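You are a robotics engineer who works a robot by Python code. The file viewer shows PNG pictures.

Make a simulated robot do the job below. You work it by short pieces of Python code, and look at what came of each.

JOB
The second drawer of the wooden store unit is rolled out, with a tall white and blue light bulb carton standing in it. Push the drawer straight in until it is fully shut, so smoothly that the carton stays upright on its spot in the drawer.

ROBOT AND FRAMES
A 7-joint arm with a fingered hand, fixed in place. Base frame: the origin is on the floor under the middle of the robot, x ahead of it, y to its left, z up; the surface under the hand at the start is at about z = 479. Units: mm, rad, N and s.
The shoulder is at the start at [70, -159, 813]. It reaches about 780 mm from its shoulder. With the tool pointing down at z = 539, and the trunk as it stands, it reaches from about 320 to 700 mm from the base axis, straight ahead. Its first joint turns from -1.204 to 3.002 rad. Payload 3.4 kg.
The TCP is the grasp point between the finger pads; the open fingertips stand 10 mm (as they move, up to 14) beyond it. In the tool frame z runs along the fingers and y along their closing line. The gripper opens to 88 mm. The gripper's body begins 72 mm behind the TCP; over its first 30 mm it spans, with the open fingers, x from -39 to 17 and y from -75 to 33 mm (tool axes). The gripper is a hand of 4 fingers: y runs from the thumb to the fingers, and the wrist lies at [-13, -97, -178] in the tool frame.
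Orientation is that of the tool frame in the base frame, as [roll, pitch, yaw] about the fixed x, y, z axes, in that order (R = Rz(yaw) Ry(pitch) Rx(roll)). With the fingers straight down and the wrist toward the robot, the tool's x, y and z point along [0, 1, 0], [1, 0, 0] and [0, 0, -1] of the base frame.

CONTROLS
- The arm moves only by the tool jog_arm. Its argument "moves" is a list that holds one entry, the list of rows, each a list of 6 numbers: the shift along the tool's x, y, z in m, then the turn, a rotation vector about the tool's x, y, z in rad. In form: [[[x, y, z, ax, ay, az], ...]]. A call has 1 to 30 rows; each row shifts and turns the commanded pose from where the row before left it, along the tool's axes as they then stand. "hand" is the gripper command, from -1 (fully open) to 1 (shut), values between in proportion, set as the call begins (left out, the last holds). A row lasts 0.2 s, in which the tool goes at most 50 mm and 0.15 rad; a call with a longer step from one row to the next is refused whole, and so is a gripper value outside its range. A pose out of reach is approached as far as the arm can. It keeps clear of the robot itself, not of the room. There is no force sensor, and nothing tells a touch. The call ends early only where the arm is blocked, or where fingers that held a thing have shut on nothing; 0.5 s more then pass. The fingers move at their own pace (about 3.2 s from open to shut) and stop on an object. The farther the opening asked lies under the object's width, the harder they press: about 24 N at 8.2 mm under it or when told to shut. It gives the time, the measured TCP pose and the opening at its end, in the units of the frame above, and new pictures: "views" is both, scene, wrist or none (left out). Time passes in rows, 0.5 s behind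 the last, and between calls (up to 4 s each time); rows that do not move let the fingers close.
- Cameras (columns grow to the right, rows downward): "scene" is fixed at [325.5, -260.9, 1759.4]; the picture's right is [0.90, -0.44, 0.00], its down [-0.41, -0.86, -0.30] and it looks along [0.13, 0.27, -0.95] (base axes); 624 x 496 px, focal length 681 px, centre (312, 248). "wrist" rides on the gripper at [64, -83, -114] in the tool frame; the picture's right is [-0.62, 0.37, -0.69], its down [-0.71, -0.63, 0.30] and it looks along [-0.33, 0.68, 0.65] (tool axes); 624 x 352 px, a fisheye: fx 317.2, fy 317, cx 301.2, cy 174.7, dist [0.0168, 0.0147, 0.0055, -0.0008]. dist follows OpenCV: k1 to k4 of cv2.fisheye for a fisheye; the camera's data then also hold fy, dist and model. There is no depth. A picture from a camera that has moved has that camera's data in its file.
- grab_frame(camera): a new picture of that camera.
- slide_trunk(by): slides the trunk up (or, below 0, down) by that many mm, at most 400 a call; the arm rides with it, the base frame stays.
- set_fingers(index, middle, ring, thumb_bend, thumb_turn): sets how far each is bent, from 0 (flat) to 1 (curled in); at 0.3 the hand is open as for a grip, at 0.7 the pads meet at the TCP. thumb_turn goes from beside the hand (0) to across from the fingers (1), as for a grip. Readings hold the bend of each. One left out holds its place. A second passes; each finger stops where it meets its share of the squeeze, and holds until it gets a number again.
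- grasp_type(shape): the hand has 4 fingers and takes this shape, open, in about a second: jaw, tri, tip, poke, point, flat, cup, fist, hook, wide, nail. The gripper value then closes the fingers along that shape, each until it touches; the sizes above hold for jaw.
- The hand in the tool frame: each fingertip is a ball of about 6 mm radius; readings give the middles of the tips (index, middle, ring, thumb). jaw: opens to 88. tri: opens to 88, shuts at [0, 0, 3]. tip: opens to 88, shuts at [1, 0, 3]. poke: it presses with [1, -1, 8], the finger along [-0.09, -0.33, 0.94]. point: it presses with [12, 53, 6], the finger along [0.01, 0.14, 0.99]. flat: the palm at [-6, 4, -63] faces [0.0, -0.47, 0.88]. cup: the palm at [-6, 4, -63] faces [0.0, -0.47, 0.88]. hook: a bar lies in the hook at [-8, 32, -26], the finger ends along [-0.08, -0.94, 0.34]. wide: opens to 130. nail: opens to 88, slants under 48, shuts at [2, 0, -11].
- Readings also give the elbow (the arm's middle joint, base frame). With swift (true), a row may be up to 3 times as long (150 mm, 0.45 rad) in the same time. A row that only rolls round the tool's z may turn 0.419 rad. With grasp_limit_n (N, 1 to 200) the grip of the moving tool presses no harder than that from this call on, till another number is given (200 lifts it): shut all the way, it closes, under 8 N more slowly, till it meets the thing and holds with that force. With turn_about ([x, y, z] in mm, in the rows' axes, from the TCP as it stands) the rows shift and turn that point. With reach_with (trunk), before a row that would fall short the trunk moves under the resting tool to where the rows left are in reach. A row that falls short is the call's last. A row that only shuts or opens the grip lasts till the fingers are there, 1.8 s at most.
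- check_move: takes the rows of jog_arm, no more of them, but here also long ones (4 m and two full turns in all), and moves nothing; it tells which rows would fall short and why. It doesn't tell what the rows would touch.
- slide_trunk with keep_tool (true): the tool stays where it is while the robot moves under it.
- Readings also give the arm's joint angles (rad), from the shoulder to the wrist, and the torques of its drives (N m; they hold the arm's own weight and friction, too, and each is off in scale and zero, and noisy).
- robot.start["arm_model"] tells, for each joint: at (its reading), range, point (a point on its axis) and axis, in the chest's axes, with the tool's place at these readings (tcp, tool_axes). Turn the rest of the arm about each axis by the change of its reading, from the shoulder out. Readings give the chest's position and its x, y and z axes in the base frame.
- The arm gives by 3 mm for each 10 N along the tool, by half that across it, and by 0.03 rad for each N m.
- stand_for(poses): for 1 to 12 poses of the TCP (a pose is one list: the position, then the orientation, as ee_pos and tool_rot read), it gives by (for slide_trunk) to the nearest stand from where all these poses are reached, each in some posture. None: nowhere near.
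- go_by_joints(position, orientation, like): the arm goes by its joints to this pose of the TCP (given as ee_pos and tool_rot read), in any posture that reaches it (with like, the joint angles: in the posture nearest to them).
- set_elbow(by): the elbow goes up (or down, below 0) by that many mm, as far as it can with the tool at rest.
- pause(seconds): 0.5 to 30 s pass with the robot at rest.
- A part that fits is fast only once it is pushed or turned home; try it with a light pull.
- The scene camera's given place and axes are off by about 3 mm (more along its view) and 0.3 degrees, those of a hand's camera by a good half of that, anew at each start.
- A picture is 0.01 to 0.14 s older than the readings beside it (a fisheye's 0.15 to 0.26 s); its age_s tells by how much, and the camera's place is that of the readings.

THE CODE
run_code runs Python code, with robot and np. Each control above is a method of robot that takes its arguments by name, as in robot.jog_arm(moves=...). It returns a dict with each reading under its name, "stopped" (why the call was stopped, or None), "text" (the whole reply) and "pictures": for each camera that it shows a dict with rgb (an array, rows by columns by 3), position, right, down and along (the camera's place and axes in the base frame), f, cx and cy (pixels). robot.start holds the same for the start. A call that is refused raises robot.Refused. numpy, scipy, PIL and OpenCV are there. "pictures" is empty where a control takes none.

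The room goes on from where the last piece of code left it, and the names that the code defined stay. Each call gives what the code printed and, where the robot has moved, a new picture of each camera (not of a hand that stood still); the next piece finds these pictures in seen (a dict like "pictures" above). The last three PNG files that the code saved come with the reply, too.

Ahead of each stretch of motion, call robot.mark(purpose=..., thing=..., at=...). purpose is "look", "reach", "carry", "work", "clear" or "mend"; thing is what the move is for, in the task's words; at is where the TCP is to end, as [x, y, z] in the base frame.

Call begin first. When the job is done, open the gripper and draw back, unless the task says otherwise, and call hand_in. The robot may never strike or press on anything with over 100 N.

Request:
begin()

```text
The code runs in /workdir/runs/start0.
t: 0.0
ee_pos: [548.9, 27.5, 725.1]
tool_rot: [-3.141, -0.002, 1.574]
finger_gap: 87.6
shape: jaw
bend: [0.3, 0.3, 0.3, 0.3, 0.97]
fingertips: [[4.7, 49.4, 2.1], [-9.2, 50.7, 2.4], [-22.6, 50.1, 0.1], [0.7, -50.1, 1.2]]
joint angles: [2.485, 0.113, 0.696, 1.662, -1.269, -0.737, 1.288]
joint torques: [12.95, 1.36, 2.31, -4.13, -0.25, 0.17, 0.11]
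elbow: [258.3, -173.8, 1021.5]
trunk travel left (down, up): [-435.0, 405.0]
chest position: [-0.3, -0.6, 812.5]
chest axes: [[1.0, 0.0002, -0.0007], [-0.0002, 1.0, 0.0006], [0.0007, -0.0006, 1.0]]
at 0 s; pictures: scene, wrist
```

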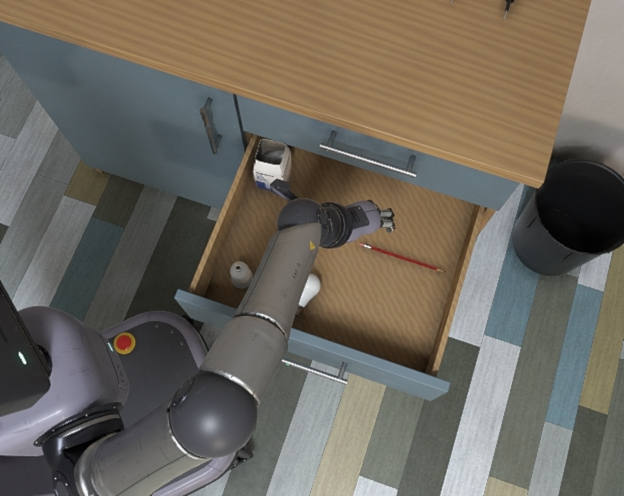

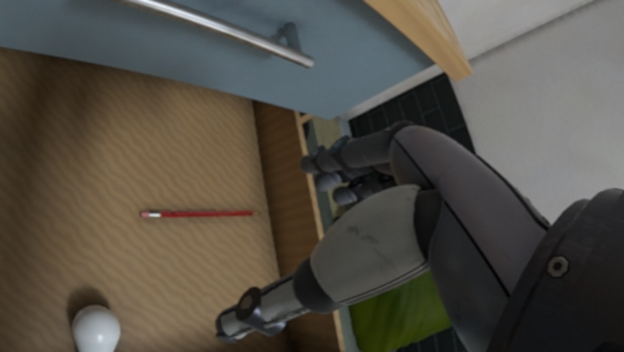

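```python
from PIL import Image
import cv2, json
s=robot.start
print(s.keys())
print(s['arm_model'])
for k,p in s['pictures'].items():
    print(k,{a:b for a,b in p.items() if a!='rgb'})
sc=s['pictures']['scene']; wr=s['pictures']['wrist']
Image.fromarray(sc['rgb']).resize((624*3,496*3),Image.BICUBIC).save('sc.png')
Image.fromarray(wr['rgb']).resize((624*3,352*3),Image.BICUBIC).save('wr.png')
Image.fromarray(sc['rgb'][110:250,200:340]).resize((1120,1120),Image.BICUBIC).save('c.png')
```

```text
dict_keys(['stopped', 'text', 't', 'ee_pos', 'tool_rot', 'finger_gap', 'shape', 'bend', 'fingertips', 'joint angles', 'joint torques', 'elbow', 'trunk travel left (down, up)', 'chest position', 'chest axes', 'pictures', 'arm_model'])
{'at': [2.48605, 0.11275, 0.69674, 1.66086, -1.2692, -0.73566, 1.28805], 'range': [[-1.15192, 2.96706], [-0.40143, 2.56563], [-2.56563, 2.56563], [0.03491, 2.51327], [-2.86234, 2.86234], [-2.00713, 2.00713], [-3.00197, 3.00197]], 'point': [[69.4, -91.7, 0.4], [69.4, -158.3, 0.4], [120.2, -167.7, 66.5], [257.4, -171.4, 209.1], [331.9, -112.7, 185.7], [450.2, 15.5, 90.4], [483.3, 15.5, 46.4]], 'axis': [[0.0, -1.0, 0.0006], [0.7931, -0.0004, -0.6091], [0.6052, -0.112, 0.7881], [-0.4564, 0.7623, 0.4588], [0.5951, 0.6449, -0.4795], [0.7672, -0.2782, 0.578], [0.6018, 0.0004, -0.7986]], 'slides': [False, False, False, False, False, False, False], 'tcp': [547.1, 28.2, -87.5], 'tool_axes': [[-0.0009, 1.0, -0.0001], [1.0, 0.0009, 0.0], [0.0, -0.0001, -1.0]]}
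scene {'position': array([ 325.5, -260.9, 1759.4]), 'right': array([ 0.9004, -0.4352,  0.    ]), 'down': array([-0.4147, -0.858 , -0.3032]), 'along': array([ 0.1319,  0.273 , -0.9529]), 'f': 681.4, 'cx': 312.0, 'cy': 248.0, 'age_s': 0.046}
wrist {'position': array([463.4,  93.3, 838.8]), 'right': array([ 0.3704, -0.6195,  0.6922]), 'down': array([-0.6288, -0.7157, -0.304 ]), 'along': array([ 0.6837, -0.3227, -0.6546]), 'f': 317.2, 'cx': 301.2, 'cy': 174.7, 'fy': 317.0, 'dist': array([ 0.0168,  0.0147,  0.0055, -0.0008]), 'model': 'fisheye', 'age_s': 0.156}
at 0 s; pictures: sc.png, wr.png, c.png
```

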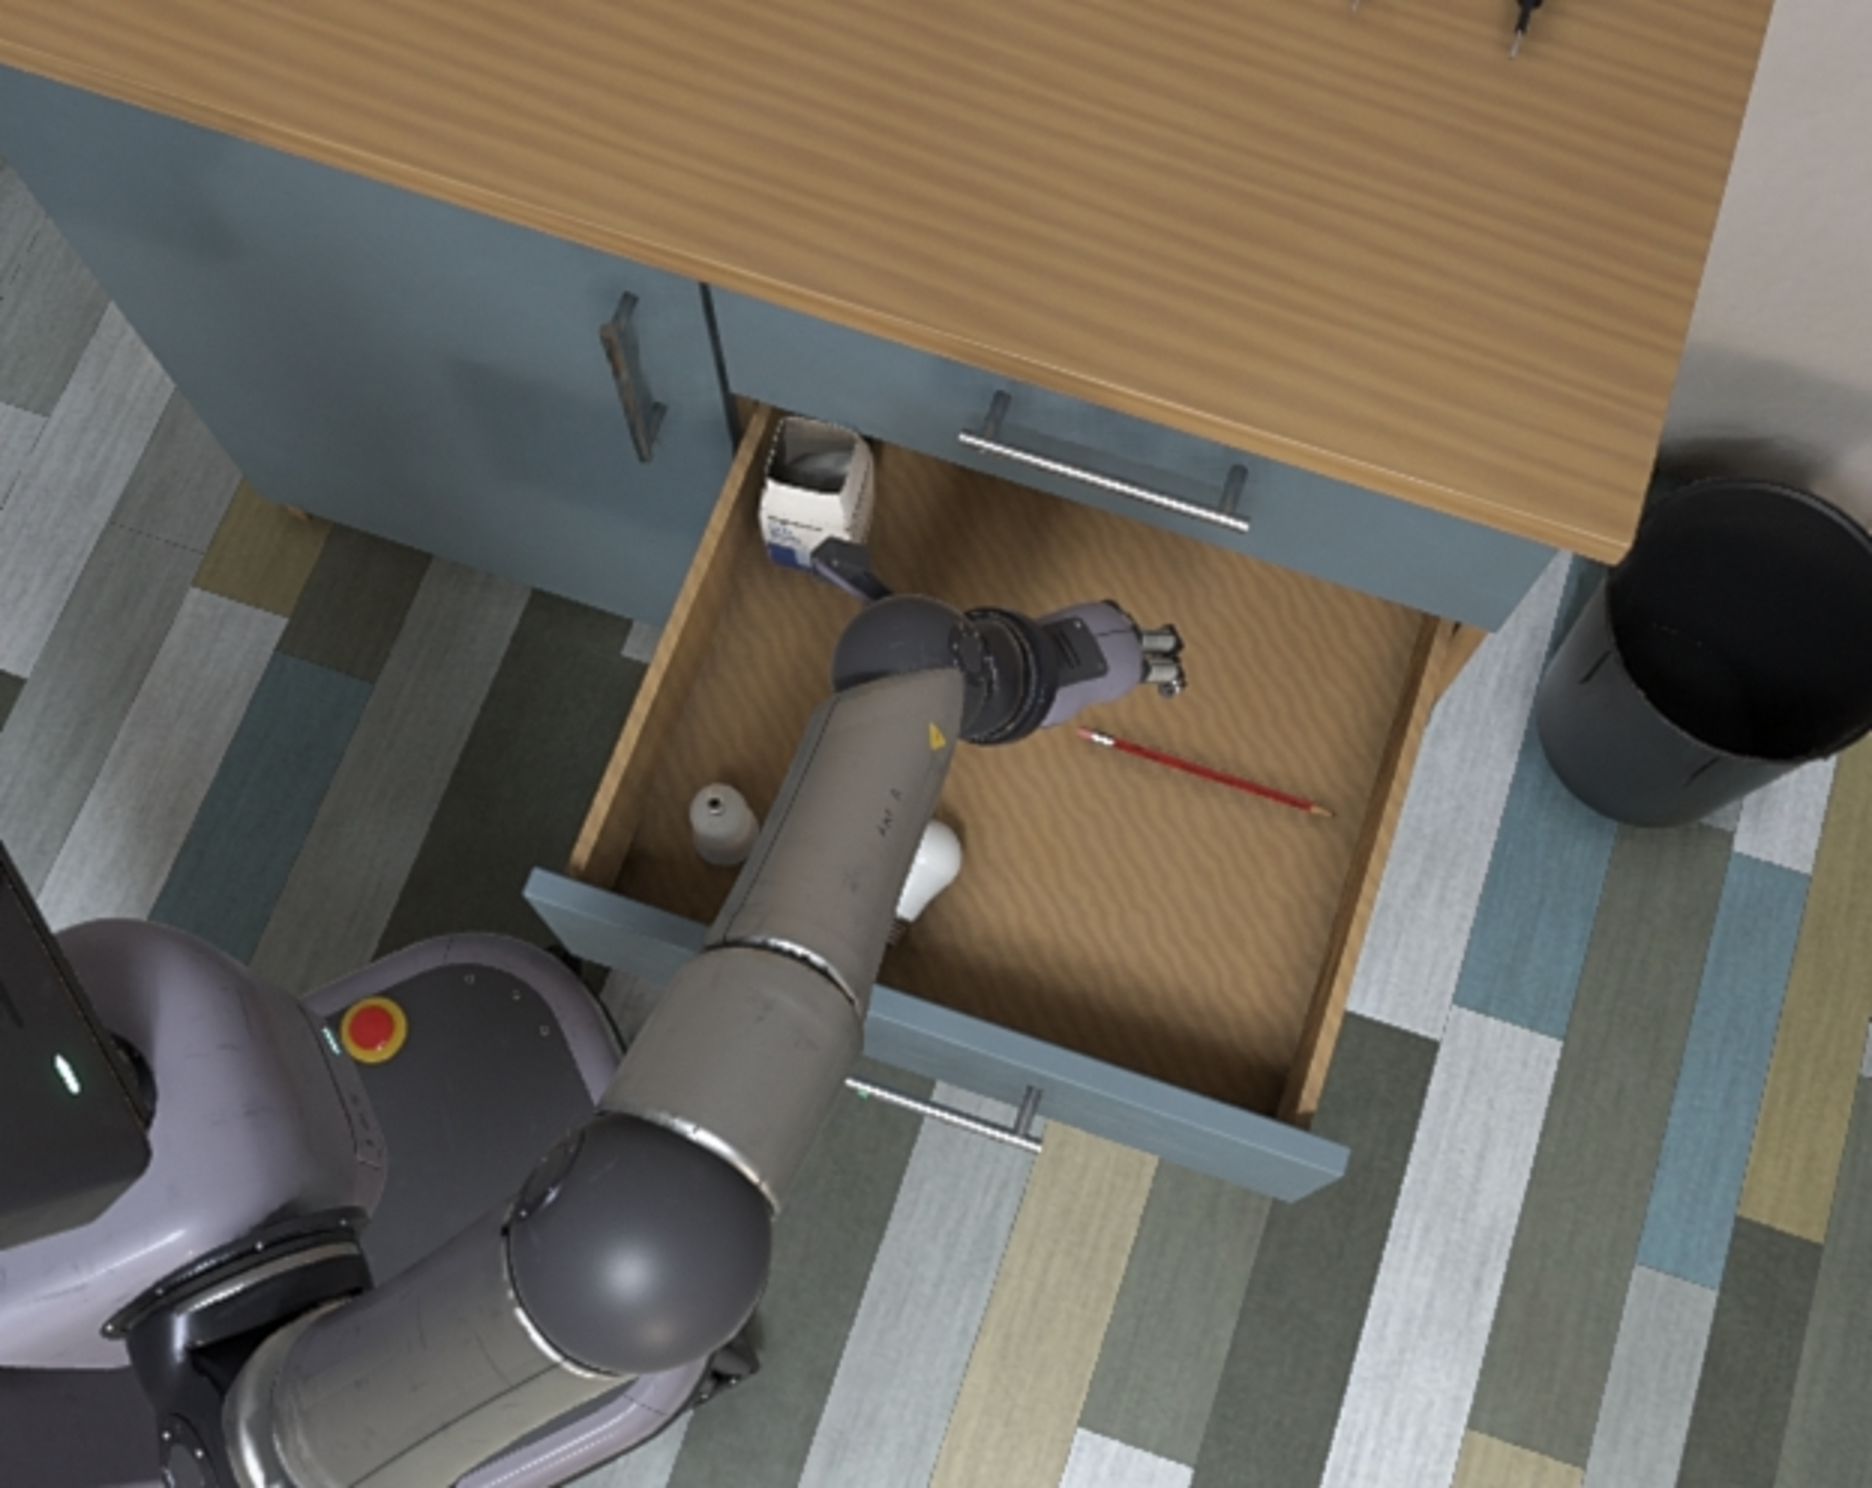

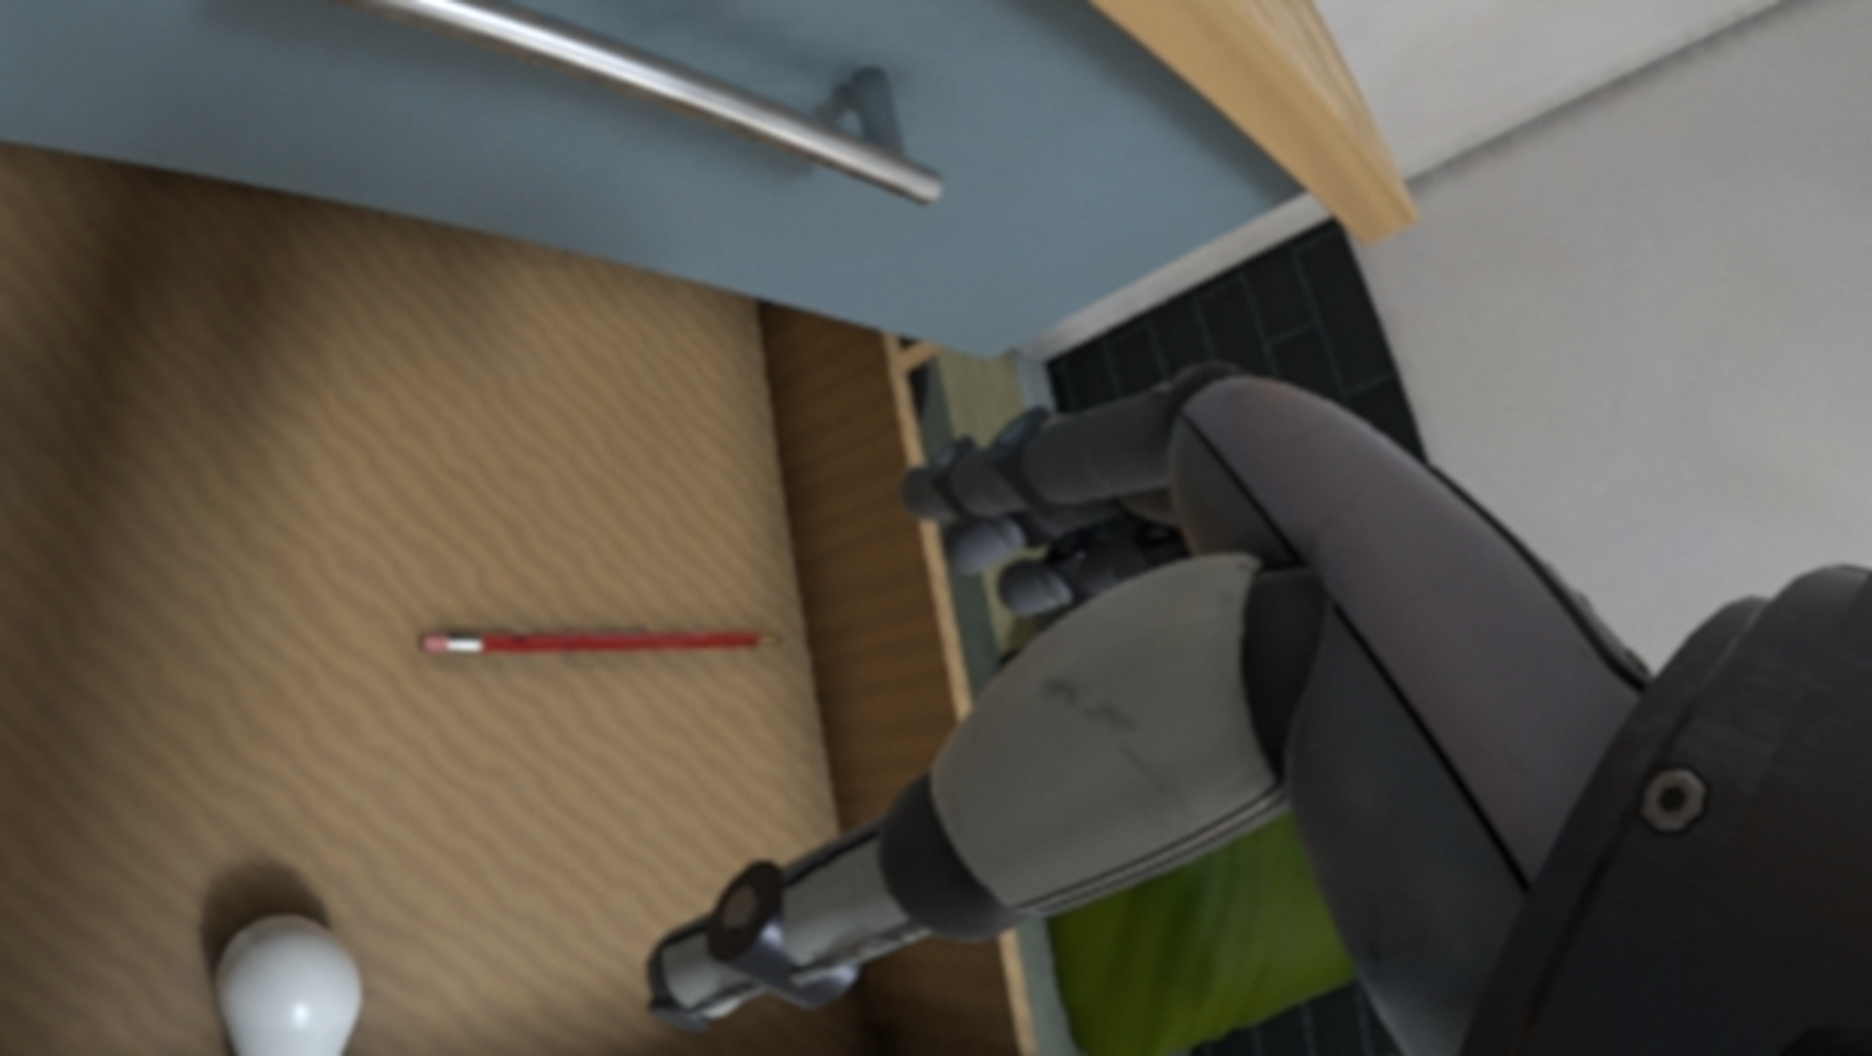

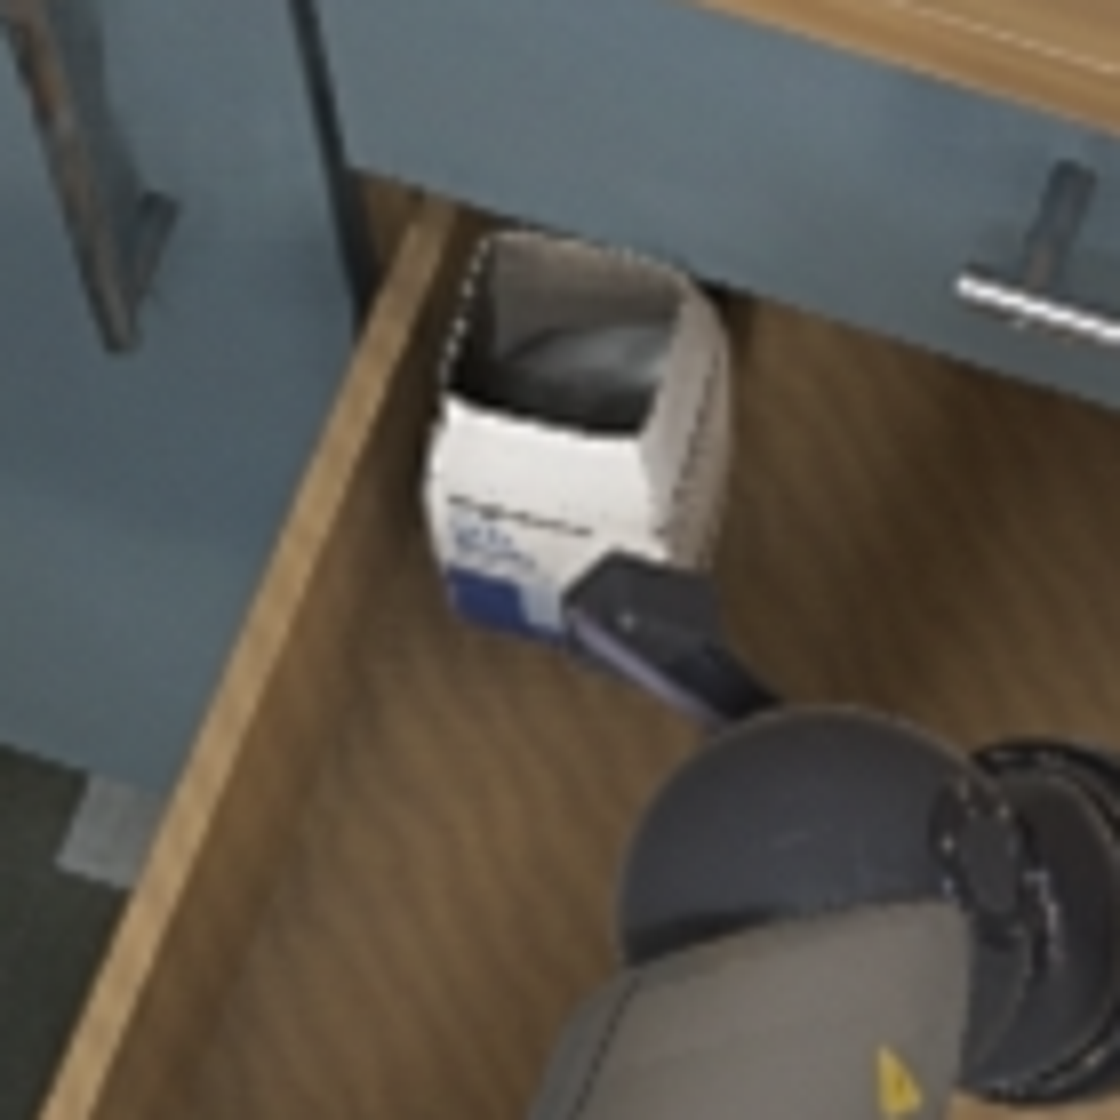

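```python
np.set_printoptions(precision=3,suppress=True)
from scipy.spatial.transform import Rotation as Rot
def ray(p,u,v):
    if p.get('model')=='fisheye':
        K=np.array([[p['f'],0,p['cx']],[0,p['fy'],p['cy']],[0,0,1.]])
        x,y=cv2.fisheye.undistortPoints(np.array([[[u,v]]],float),K,np.array(p['dist'],float))[0,0]
    else:
        x,y=(u-p['cx'])/p['f'],(v-p['cy'])/p['f']
    d=x*p['right']+y*p['down']+p['along']
    return np.array(p['position'],float),d/np.linalg.norm(d)
def tri(*rs):
    A=np.zeros((3,3));b=np.zeros(3)
    for o,d in rs:
        M=np.eye(3)-np.outer(d,d);A+=M;b+=M@o
    X=np.linalg.solve(A,b)
    return X,[round(float(np.linalg.norm(np.cross(X-o,d))),1) for o,d in rs]
def onz(p,u,v,z):
    o,d=ray(p,u,v);return o+d*(z-o[2])/d[2]
def proj(p,X):
    X=np.array(X,float)-p['position'];c=np.array([X@p['right'],X@p['down'],X@p['along']])
    if p.get('model')=='fisheye':
        r=np.hypot(c[0],c[1]);th=np.arctan2(r,c[2]);k=p['dist']
        td=th*(1+k[0]*th**2+k[1]*th**4+k[2]*th**6+k[3]*th**8)
        return np.array([p['cx']+p['f']*td*c[0]/r,p['cy']+p['fy']*td*c[1]/r])
    return np.array([p['cx']+p['f']*c[0]/c[2],p['cy']+p['f']*c[1]/c[2]])
for n,a,b in [('hend',(1248,526),(935,190)),('hpost',(1240,468),(872,75)),('corner',(1492,632),(985,358)),('eraser',(1080,733),(422,643)),('tip',(1333,814),(778,638)),('top',(1630,547),(1417,217)),('topb',(1617,565),(1368,246)),('bulb',(930,855),(290,985))]:
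    print(n,tri(ray(sc,a[0]/3,a[1]/3),ray(wr,b[0]/3,b[1]/3)))
for z in (800,):
    a=onz(sc,0,63/3,z);b=onz(sc,1617/3,565/3,z);print(a,b,np.degrees(np.arctan2(*(b-a)[1::-1])))
for z in (580,600,620,640):
    print(z,[onz(sc,u/3,v/3,z) for u,v in [(533,868),(524,893),(1349,1151),(1342,1178)]])
Image.fromarray(sc['rgb'][310:420,270:470]).resize((1600,880),Image.BICUBIC).save('c.png')
Image.fromarray(sc['rgb'][110:250,300:560]).resize((1820,980),Image.BICUBIC).save('d.png')
Image.fromarray(sc['rgb'][260:350,160:260]).resize((1000,900),Image.BICUBIC).save('e.png')
```

```text
hend (array([679.69 ,  75.13 , 718.102]), [1.1, 1.1])
hpost (array([692.955, 108.64 , 717.456]), [0.7, 0.7])
corner (array([816.668, -13.159, 607.906]), [0.3, 0.3])
eraser (array([589.023,  68.249, 492.294]), [0.4, 0.4])
tip (array([710.615, -51.459, 491.634]), [0.1, 0.1])
top (array([820.608, -44.874, 802.454]), [0.6, 0.6])
topb (array([820.347, -46.236, 780.161]), [0.1, 0.1])
bulb (array([463.305,  32.874, 508.599]), [0.1, 0.1])
[165.328 592.873 800.   ] [810.373 -50.503 800.   ] -44.92576367314512
580 [array([239.575, 111.575, 580.   ]), array([228.972,  99.783, 580.   ]), array([ 594.66 , -244.318,  580.   ]), array([ 583.675, -255.794,  580.   ])]
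600 [array([241.032, 105.259, 600.   ]), array([230.609,  93.667, 600.   ]), array([ 590.096, -244.599,  600.   ]), array([ 579.297, -255.88 ,  600.   ])]
620 [array([242.489,  98.942, 620.   ]), array([232.246,  87.551, 620.   ]), array([ 585.531, -244.88 ,  620.   ]), array([ 574.919, -255.967,  620.   ])]
640 [array([243.946,  92.626, 640.   ]), array([233.883,  81.434, 640.   ]), array([ 580.967, -245.161,  640.   ]), array([ 570.541, -256.053,  640.   ])]
at 0 s; pictures: c.png, d.png, e.png
```

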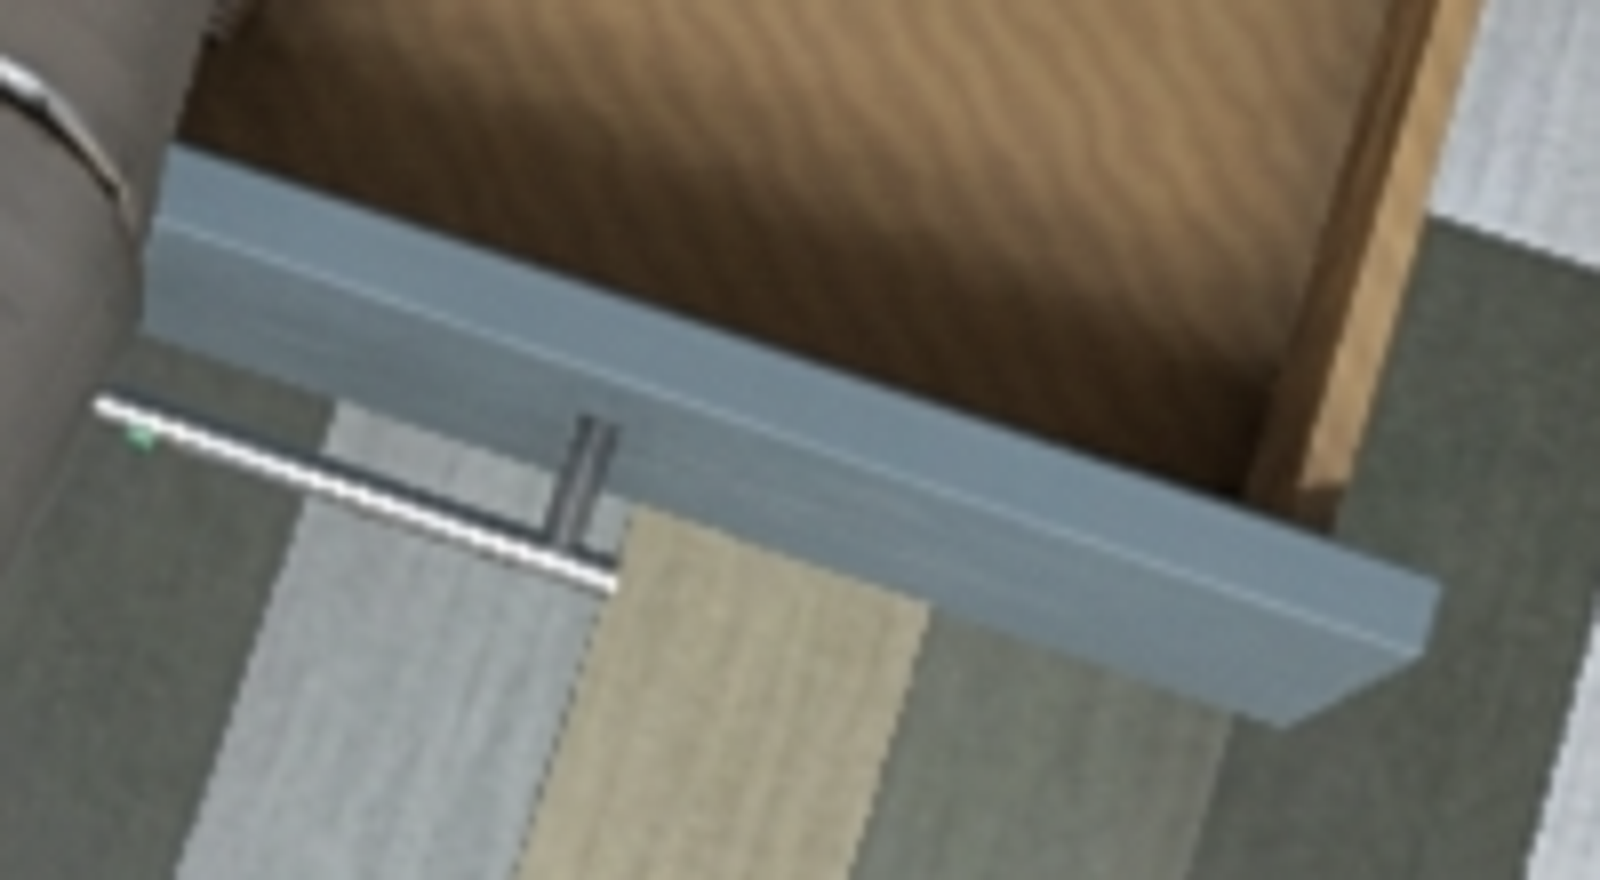

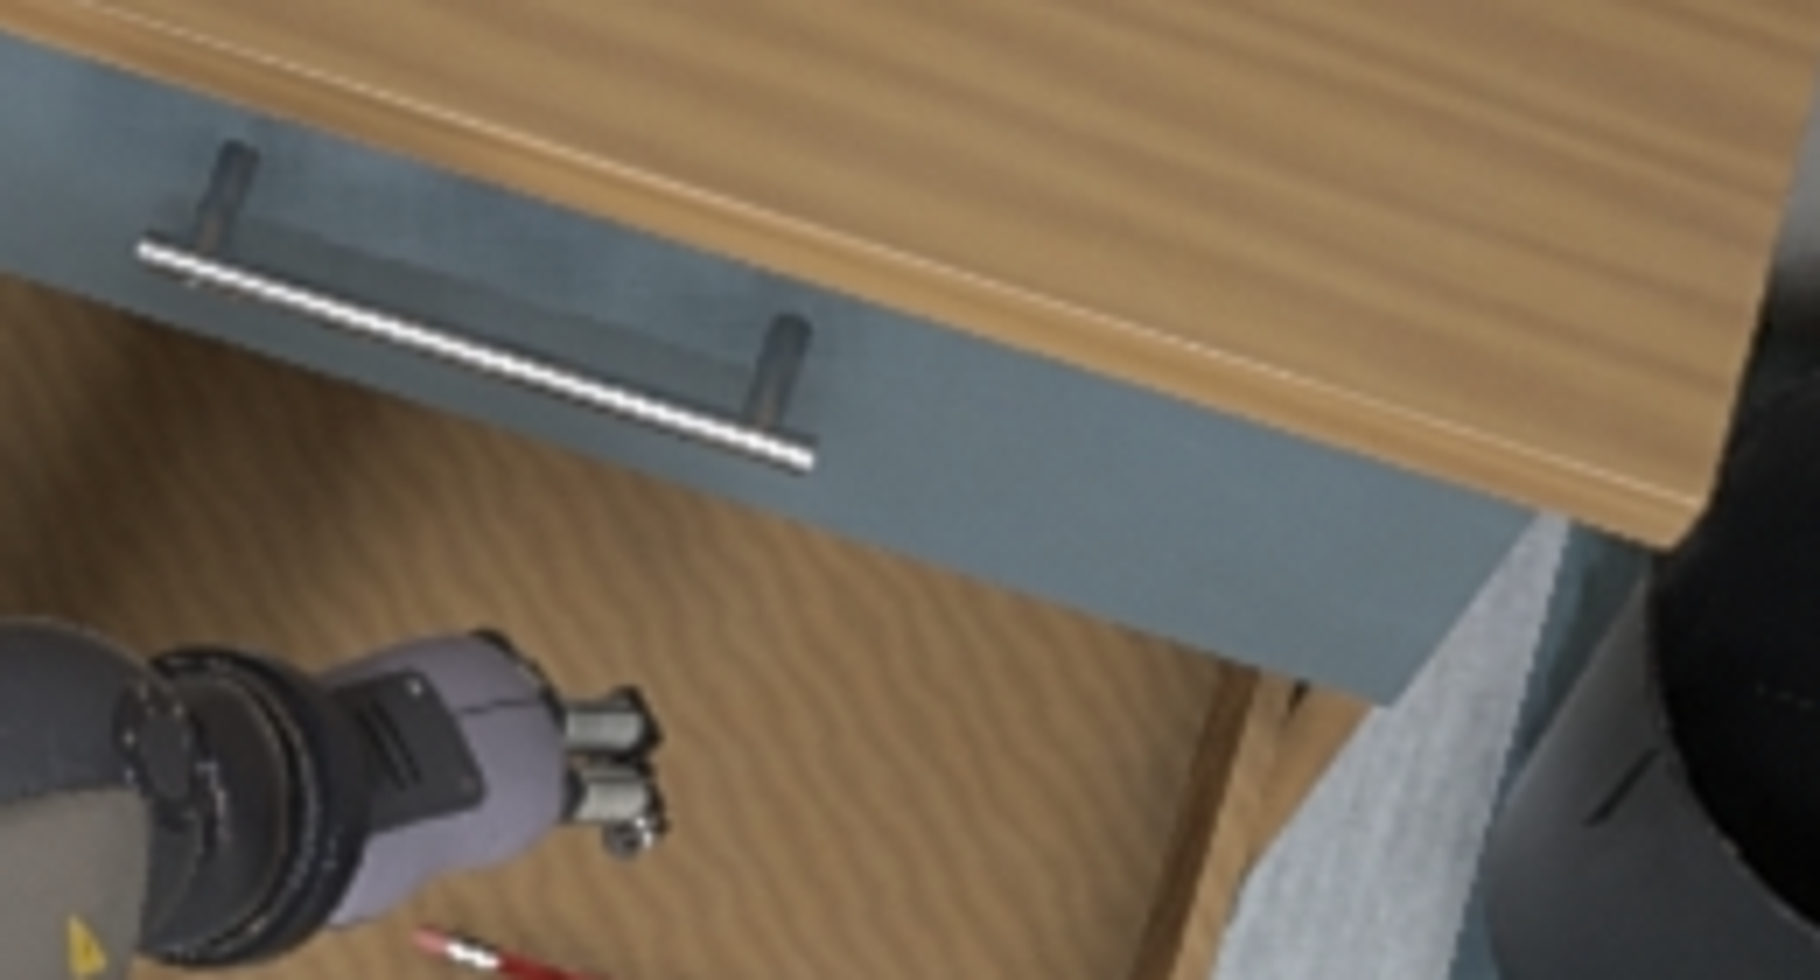

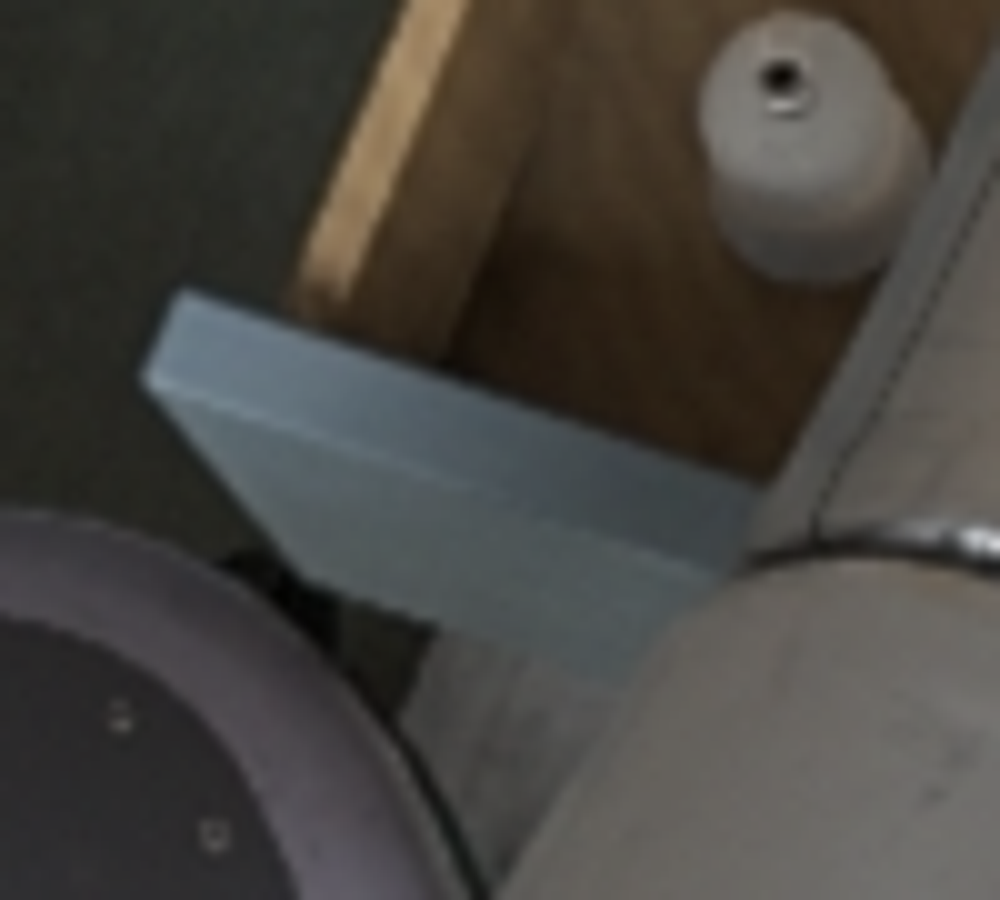

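```python
ang=np.radians(45.0)
N=np.array([np.cos(ang),np.sin(ang),0]);T=np.array([np.sin(ang),-np.cos(ang),0]);Z=np.array([0,0,1.])
def U(X): return np.array([X@N,X@T,X[2]])
def B(n,t,z): return n*N+t*T+z*Z
def onn(p,u,v,n):
    o,d=ray(p,u,v);return o+d*(n-o@N)/(d@N)
print('post',U(onn(sc,270+598/8,310+422/8,228)),'hend',U(onn(sc,270+618/8,310+580/8,194)),'bottom',U(onn(sc,270+1285/8,310+728/8,228)))
cb=onz(sc,200+455/8,110+620/8,484);print('carton base',U(cb),'top',U(onn(sc,200+445/8,110+400/8,U(cb)[0]+4)))
print('sides',[U(onz(sc,u/3,v/3,575)) for u,v in [(578,866),(764,408),(1303,1115),(1447,622)]])
print('upper left corner',U(onn(sc,200+348/8,110+168/8,568)))
def Rtool(a,yaw=0):
    z=N*np.sin(a)-Z*np.cos(a);y=N*np.cos(a)+Z*np.sin(a)
    return Rot.from_rotvec(Z*yaw)*Rot.from_matrix(np.c_[np.cross(y,z),y,z])
def rows_from(p0,R0,poses):
    rows=[];p,R=np.array(p0,float),R0
    for q,S in poses:
        rows.append([float(x) for x in np.r_[R.inv().apply(q-p)/1000,(R.inv()*S).as_rotvec()]]);p,R=q,S
    return rows
p0=np.array(s['ee_pos']);R0=Rot.from_euler('xyz',s['tool_rot'])
def approach(a,tt=337,zz=584,K=20):
    R1=Rtool(a);P=[p0,B(290,360,728),B(175,tt,715),B(190,tt,zz)]
    dv=(R0.inv()*R1).as_rotvec();out=[]
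    for i in range(1,K+1):
        u=i/K;u=u*u*(3-2*u)
        q=(1-u)**3*P[0]+3*u*(1-u)**2*P[1]+3*u*u*(1-u)*P[2]+u**3*P[3]
        out.append((q,R0*Rot.from_rotvec(dv*u)))
    return out
for a in (45,52,60):
    ps=approach(np.radians(a))
    ps2=ps+[(B(n,337,584),ps[-1][1]) for n in np.linspace(230,565,8)]
    print(a,robot.check_move(moves=[rows_from(p0,R0,ps2)])['text'])
print(np.array([U(q) for q,_ in ps]))
```

```text
post [228.    412.717 543.698] hend [194.    427.577 564.288] bottom [228.    588.618 443.923]
carton base [513.427 133.658 484.   ] top [517.427 140.145 610.883]
sides [array([259.129, 114.021, 575.   ]), array([578.884, 111.999, 575.   ]), array([259.586, 563.495, 575.   ]), array([580.665, 563.646, 575.   ])]
upper left corner [568.     96.287 605.476]
45 would fall short: row 10, 11, 12, 13, 14, 15, 16, 17, 18, 19, 28 (row 10: joint 4 at its end (1 is at the shoulder); short by 16.0 mm and 0.052 rad; another posture of the arm reaches the last pose; with reach_with the robot looks for a place from which the rows are in reach)
fingertips at the last pose, as now bent (base frame): [[658.0, 190.0, 617.0], [669.0, 181.0, 617.0], [678.0, 170.0, 619.0], [612.0, 136.0, 547.0]]
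52 would fall short: row 10, 11, 12, 13, 14, 15, 16, 17, 18, 19, 28 (row 10: joint 4 at its end (1 is at the shoulder); short by 22.0 mm and 0.087 rad; another posture of the arm reaches the last pose; with reach_with the robot looks for a place from which the rows are in reach)
fingertips at the last pose, as now bent (base frame): [[656.0, 187.0, 621.0], [667.0, 178.0, 621.0], [675.0, 167.0, 623.0], [616.0, 140.0, 544.0]]
60 would fall short: row 9, 10, 11, 12, 13, 14, 15, 16, 17, 18, 19 (row 9: joint 4 at its end (1 is at the shoulder); short by 8.0 mm and 0.035 rad; another posture of the arm reaches the last pose; with reach_with the robot looks for a place from which the rows are in reach)
fingertips at the last pose, as now bent (base frame): [[652.0, 183.0, 625.0], [663.0, 174.0, 625.0], [671.0, 162.0, 627.0], [619.0, 144.0, 539.0]]
[[405.02  368.494 725.161]
 [397.709 367.923 725.304]
 [386.205 366.952 725.43 ]
 [371.119 365.553 725.374]
 [353.137 363.708 724.905]
 [333.032 361.43  723.725]
 [311.658 358.77  721.481]
 [289.931 355.82  717.799]
 [268.775 352.709 712.322]
 [249.072 349.586 704.763]
 [231.591 346.608 694.958]
 [216.925 343.922 682.927]
 [205.431 341.643 668.91 ]
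 [197.192 339.843 653.401]
 [192.004 338.542 637.153]
 [189.395 337.704 621.158]
 [188.677 337.246 606.591]
 [189.043 337.053 594.729]
 [189.694 337.004 586.831]
 [190.    337.    584.   ]]
at 0 s; pictures: scene, wrist
```

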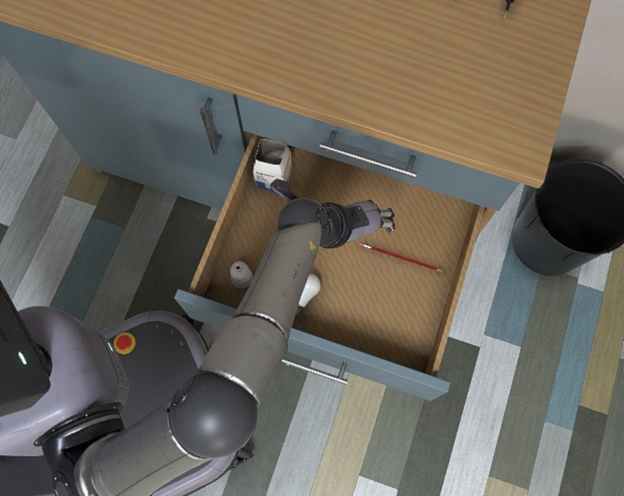

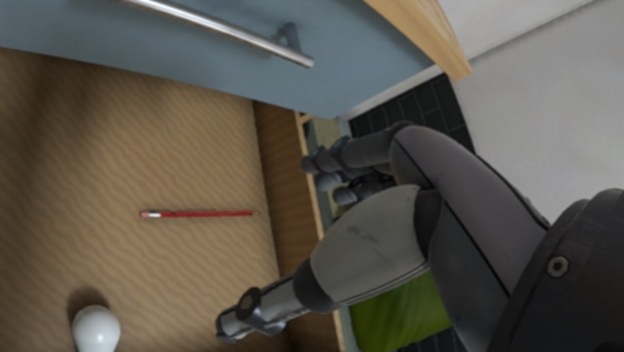

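```python
def approach(a,yaw,tt=343,zz=588,K=20,tw=410,nend=195,zc=675,pw=1.3):
    R1=Rtool(np.radians(a),np.radians(yaw));P=[p0,B(300,tw-10,690),B(185,tw,zc),B(nend,tt,zz)]
    dv=(R0.inv()*R1).as_rotvec();out=[]
    for i in range(1,K+1):
        u=i/K;u=u*u*(3-2*u)
        q=(1-u)**3*P[0]+3*u*(1-u)**2*P[1]+3*u*u*(1-u)*P[2]+u**3*P[3]
        out.append((q,R0*Rot.from_rotvec(dv*u**pw)))
    return out
sh=np.array([70,-159,813.])
for a,yaw in [(48,6),(55,6),(48,12),(55,12)]:
    ps=approach(a,yaw)
    ps2=ps+[(B(n,343,588),ps[-1][1]) for n in np.linspace(230,568,10)]
    print(a,yaw,robot.check_move(moves=[rows_from(p0,R0,ps2)])['text'])
    print(np.round([np.linalg.norm(q+R.apply([-13,-97,-178])-sh) for q,R in ps2]))
print(np.array([U(q) for q,_ in ps]))
```

```text
48 6 every row is in reach
fingertips at the last pose, as now bent (base frame): [[661.0, 189.0, 622.0], [673.0, 181.0, 622.0], [682.0, 171.0, 624.0], [623.0, 134.0, 549.0]]
[427. 419. 407. 390. 369. 346. 322. 298. 276. 258. 246. 240. 239. 244.
 251. 261. 270. 278. 284. 286. 296. 310. 328. 350. 373. 399. 427. 456.
 486. 518.]
55 6 every row is in reach
fingertips at the last pose, as now bent (base frame): [[658.0, 185.0, 626.0], [670.0, 178.0, 626.0], [679.0, 167.0, 628.0], [625.0, 137.0, 546.0]]
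[426. 419. 406. 389. 367. 343. 318. 293. 271. 253. 242. 237. 240. 247.
 258. 270. 282. 292. 299. 301. 310. 323. 340. 360. 383. 408. 435. 463.
 493. 523.]
48 12 every row is in reach
fingertips at the last pose, as now bent (base frame): [[657.0, 190.0, 622.0], [670.0, 184.0, 623.0], [680.0, 174.0, 625.0], [625.0, 132.0, 550.0]]
[427. 419. 407. 390. 369. 346. 322. 299. 279. 263. 253. 249. 251. 257.
 266. 276. 286. 295. 300. 302. 312. 326. 344. 365. 388. 414. 441. 470.
 499. 530.]
55 12 every row is in reach
fingertips at the last pose, as now bent (base frame): [[655.0, 187.0, 626.0], [668.0, 180.0, 627.0], [678.0, 171.0, 628.0], [628.0, 136.0, 546.0]]
[426. 419. 406. 389. 367. 343. 318. 294. 273. 258. 249. 247. 251. 261.
 273. 286. 298. 308. 315. 317. 326. 339. 356. 376. 398. 422. 449. 477.
 506. 536.]
[[405.235 369.363 724.34 ]
 [398.525 371.265 722.197]
 [387.918 374.144 718.905]
 [373.921 377.701 714.697]
 [357.111 381.591 709.768]
 [338.162 385.433 704.24 ]
 [317.841 388.833 698.159]
 [296.992 391.402 691.489]
 [276.492 392.789 684.143]
 [257.197 392.711 676.013]
 [239.873 390.984 667.012]
 [225.128 387.559 657.126]
 [213.354 382.54  646.45 ]
 [204.681 376.2   635.226]
 [198.963 368.979 623.859]
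 [195.787 361.468 612.911]
 [194.532 354.371 603.079]
 [194.451 348.448 595.141]
 [194.802 344.445 589.881]
 [195.    343.    588.   ]]
at 0 s; pictures: scene, wrist
```

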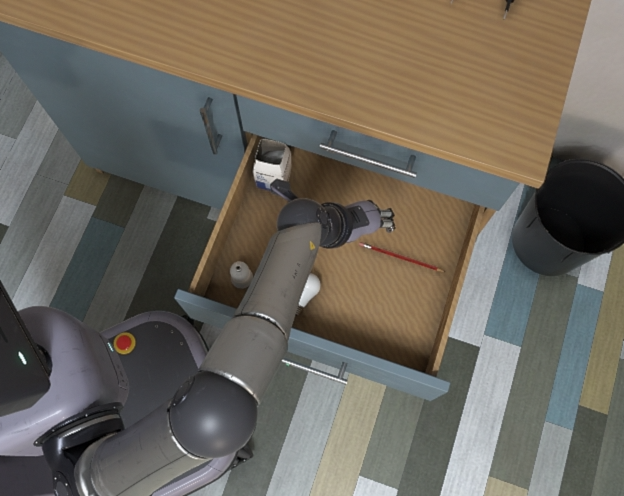

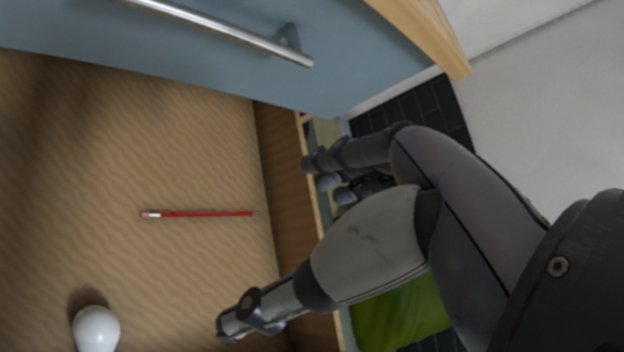

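```python
ps=approach(52,8,zz=590,nend=196)
rows=rows_from(p0,R0,ps)
ck=robot.check_move(moves=[rows_from(p0,R0,ps+[(B(n,343,586),ps[-1][1]) for n in np.linspace(230,568,10)])])['text'];print(ck)
if ck.startswith('every'):
    robot.mark(purpose='reach',thing='second drawer',at=[float(x) for x in ps[-1][0]])
    r=robot.jog_arm(moves=[rows],hand=1,views='both');print(r['text'])
    pc,Rc=ps[-1]
    print(U(np.array(r['ee_pos'])))
    s1,w1=r['pictures']['scene'],r['pictures']['wrist']
    Image.fromarray(s1['rgb']).resize((624*3,496*3),Image.BICUBIC).save('sc.png')
    Image.fromarray(w1['rgb']).resize((624*3,352*3),Image.BICUBIC).save('wr.png')
```

```text
every row is in reach
fingertips at the last pose, as now bent (base frame): [[658.0, 187.0, 623.0], [670.0, 180.0, 623.0], [680.0, 170.0, 625.0], [625.0, 135.0, 545.0]]
t: 4.8
ee_pos: [379.2, -103.6, 589.0]
tool_rot: [2.239, 0.002, 2.49]
finger_gap: 0.0
shape: jaw
bend: [0.7, 0.72, 0.71, 0.7, 1.0]
fingertips: [[5.2, 1.0, 3.1], [-8.8, 0.9, 3.2], [-22.7, 3.5, -0.8], [-0.2, -6.1, 2.2]]
joint angles: [2.539, 1.696, -0.108, 2.262, -2.443, 0.445, 0.258]
joint torques: [5.27, -3.49, 3.4, 2.25, -0.05, 0.68, 0.14]
elbow: [72.0, -435.2, 765.0]
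joints allow a turn about the tool's z of: [0.698, -0.349]
trunk travel left (down, up): [-435.0, 405.0]
chest position: [0.7, -0.4, 812.9]
chest axes: [[1.0, 0.0, 0.0001], [0.0, 1.0, 0.0016], [-0.0001, -0.0016, 1.0]]
[194.879 341.391 589.   ]
at 5 s; pictures: scene, wrist, sc.png, wr.png
```

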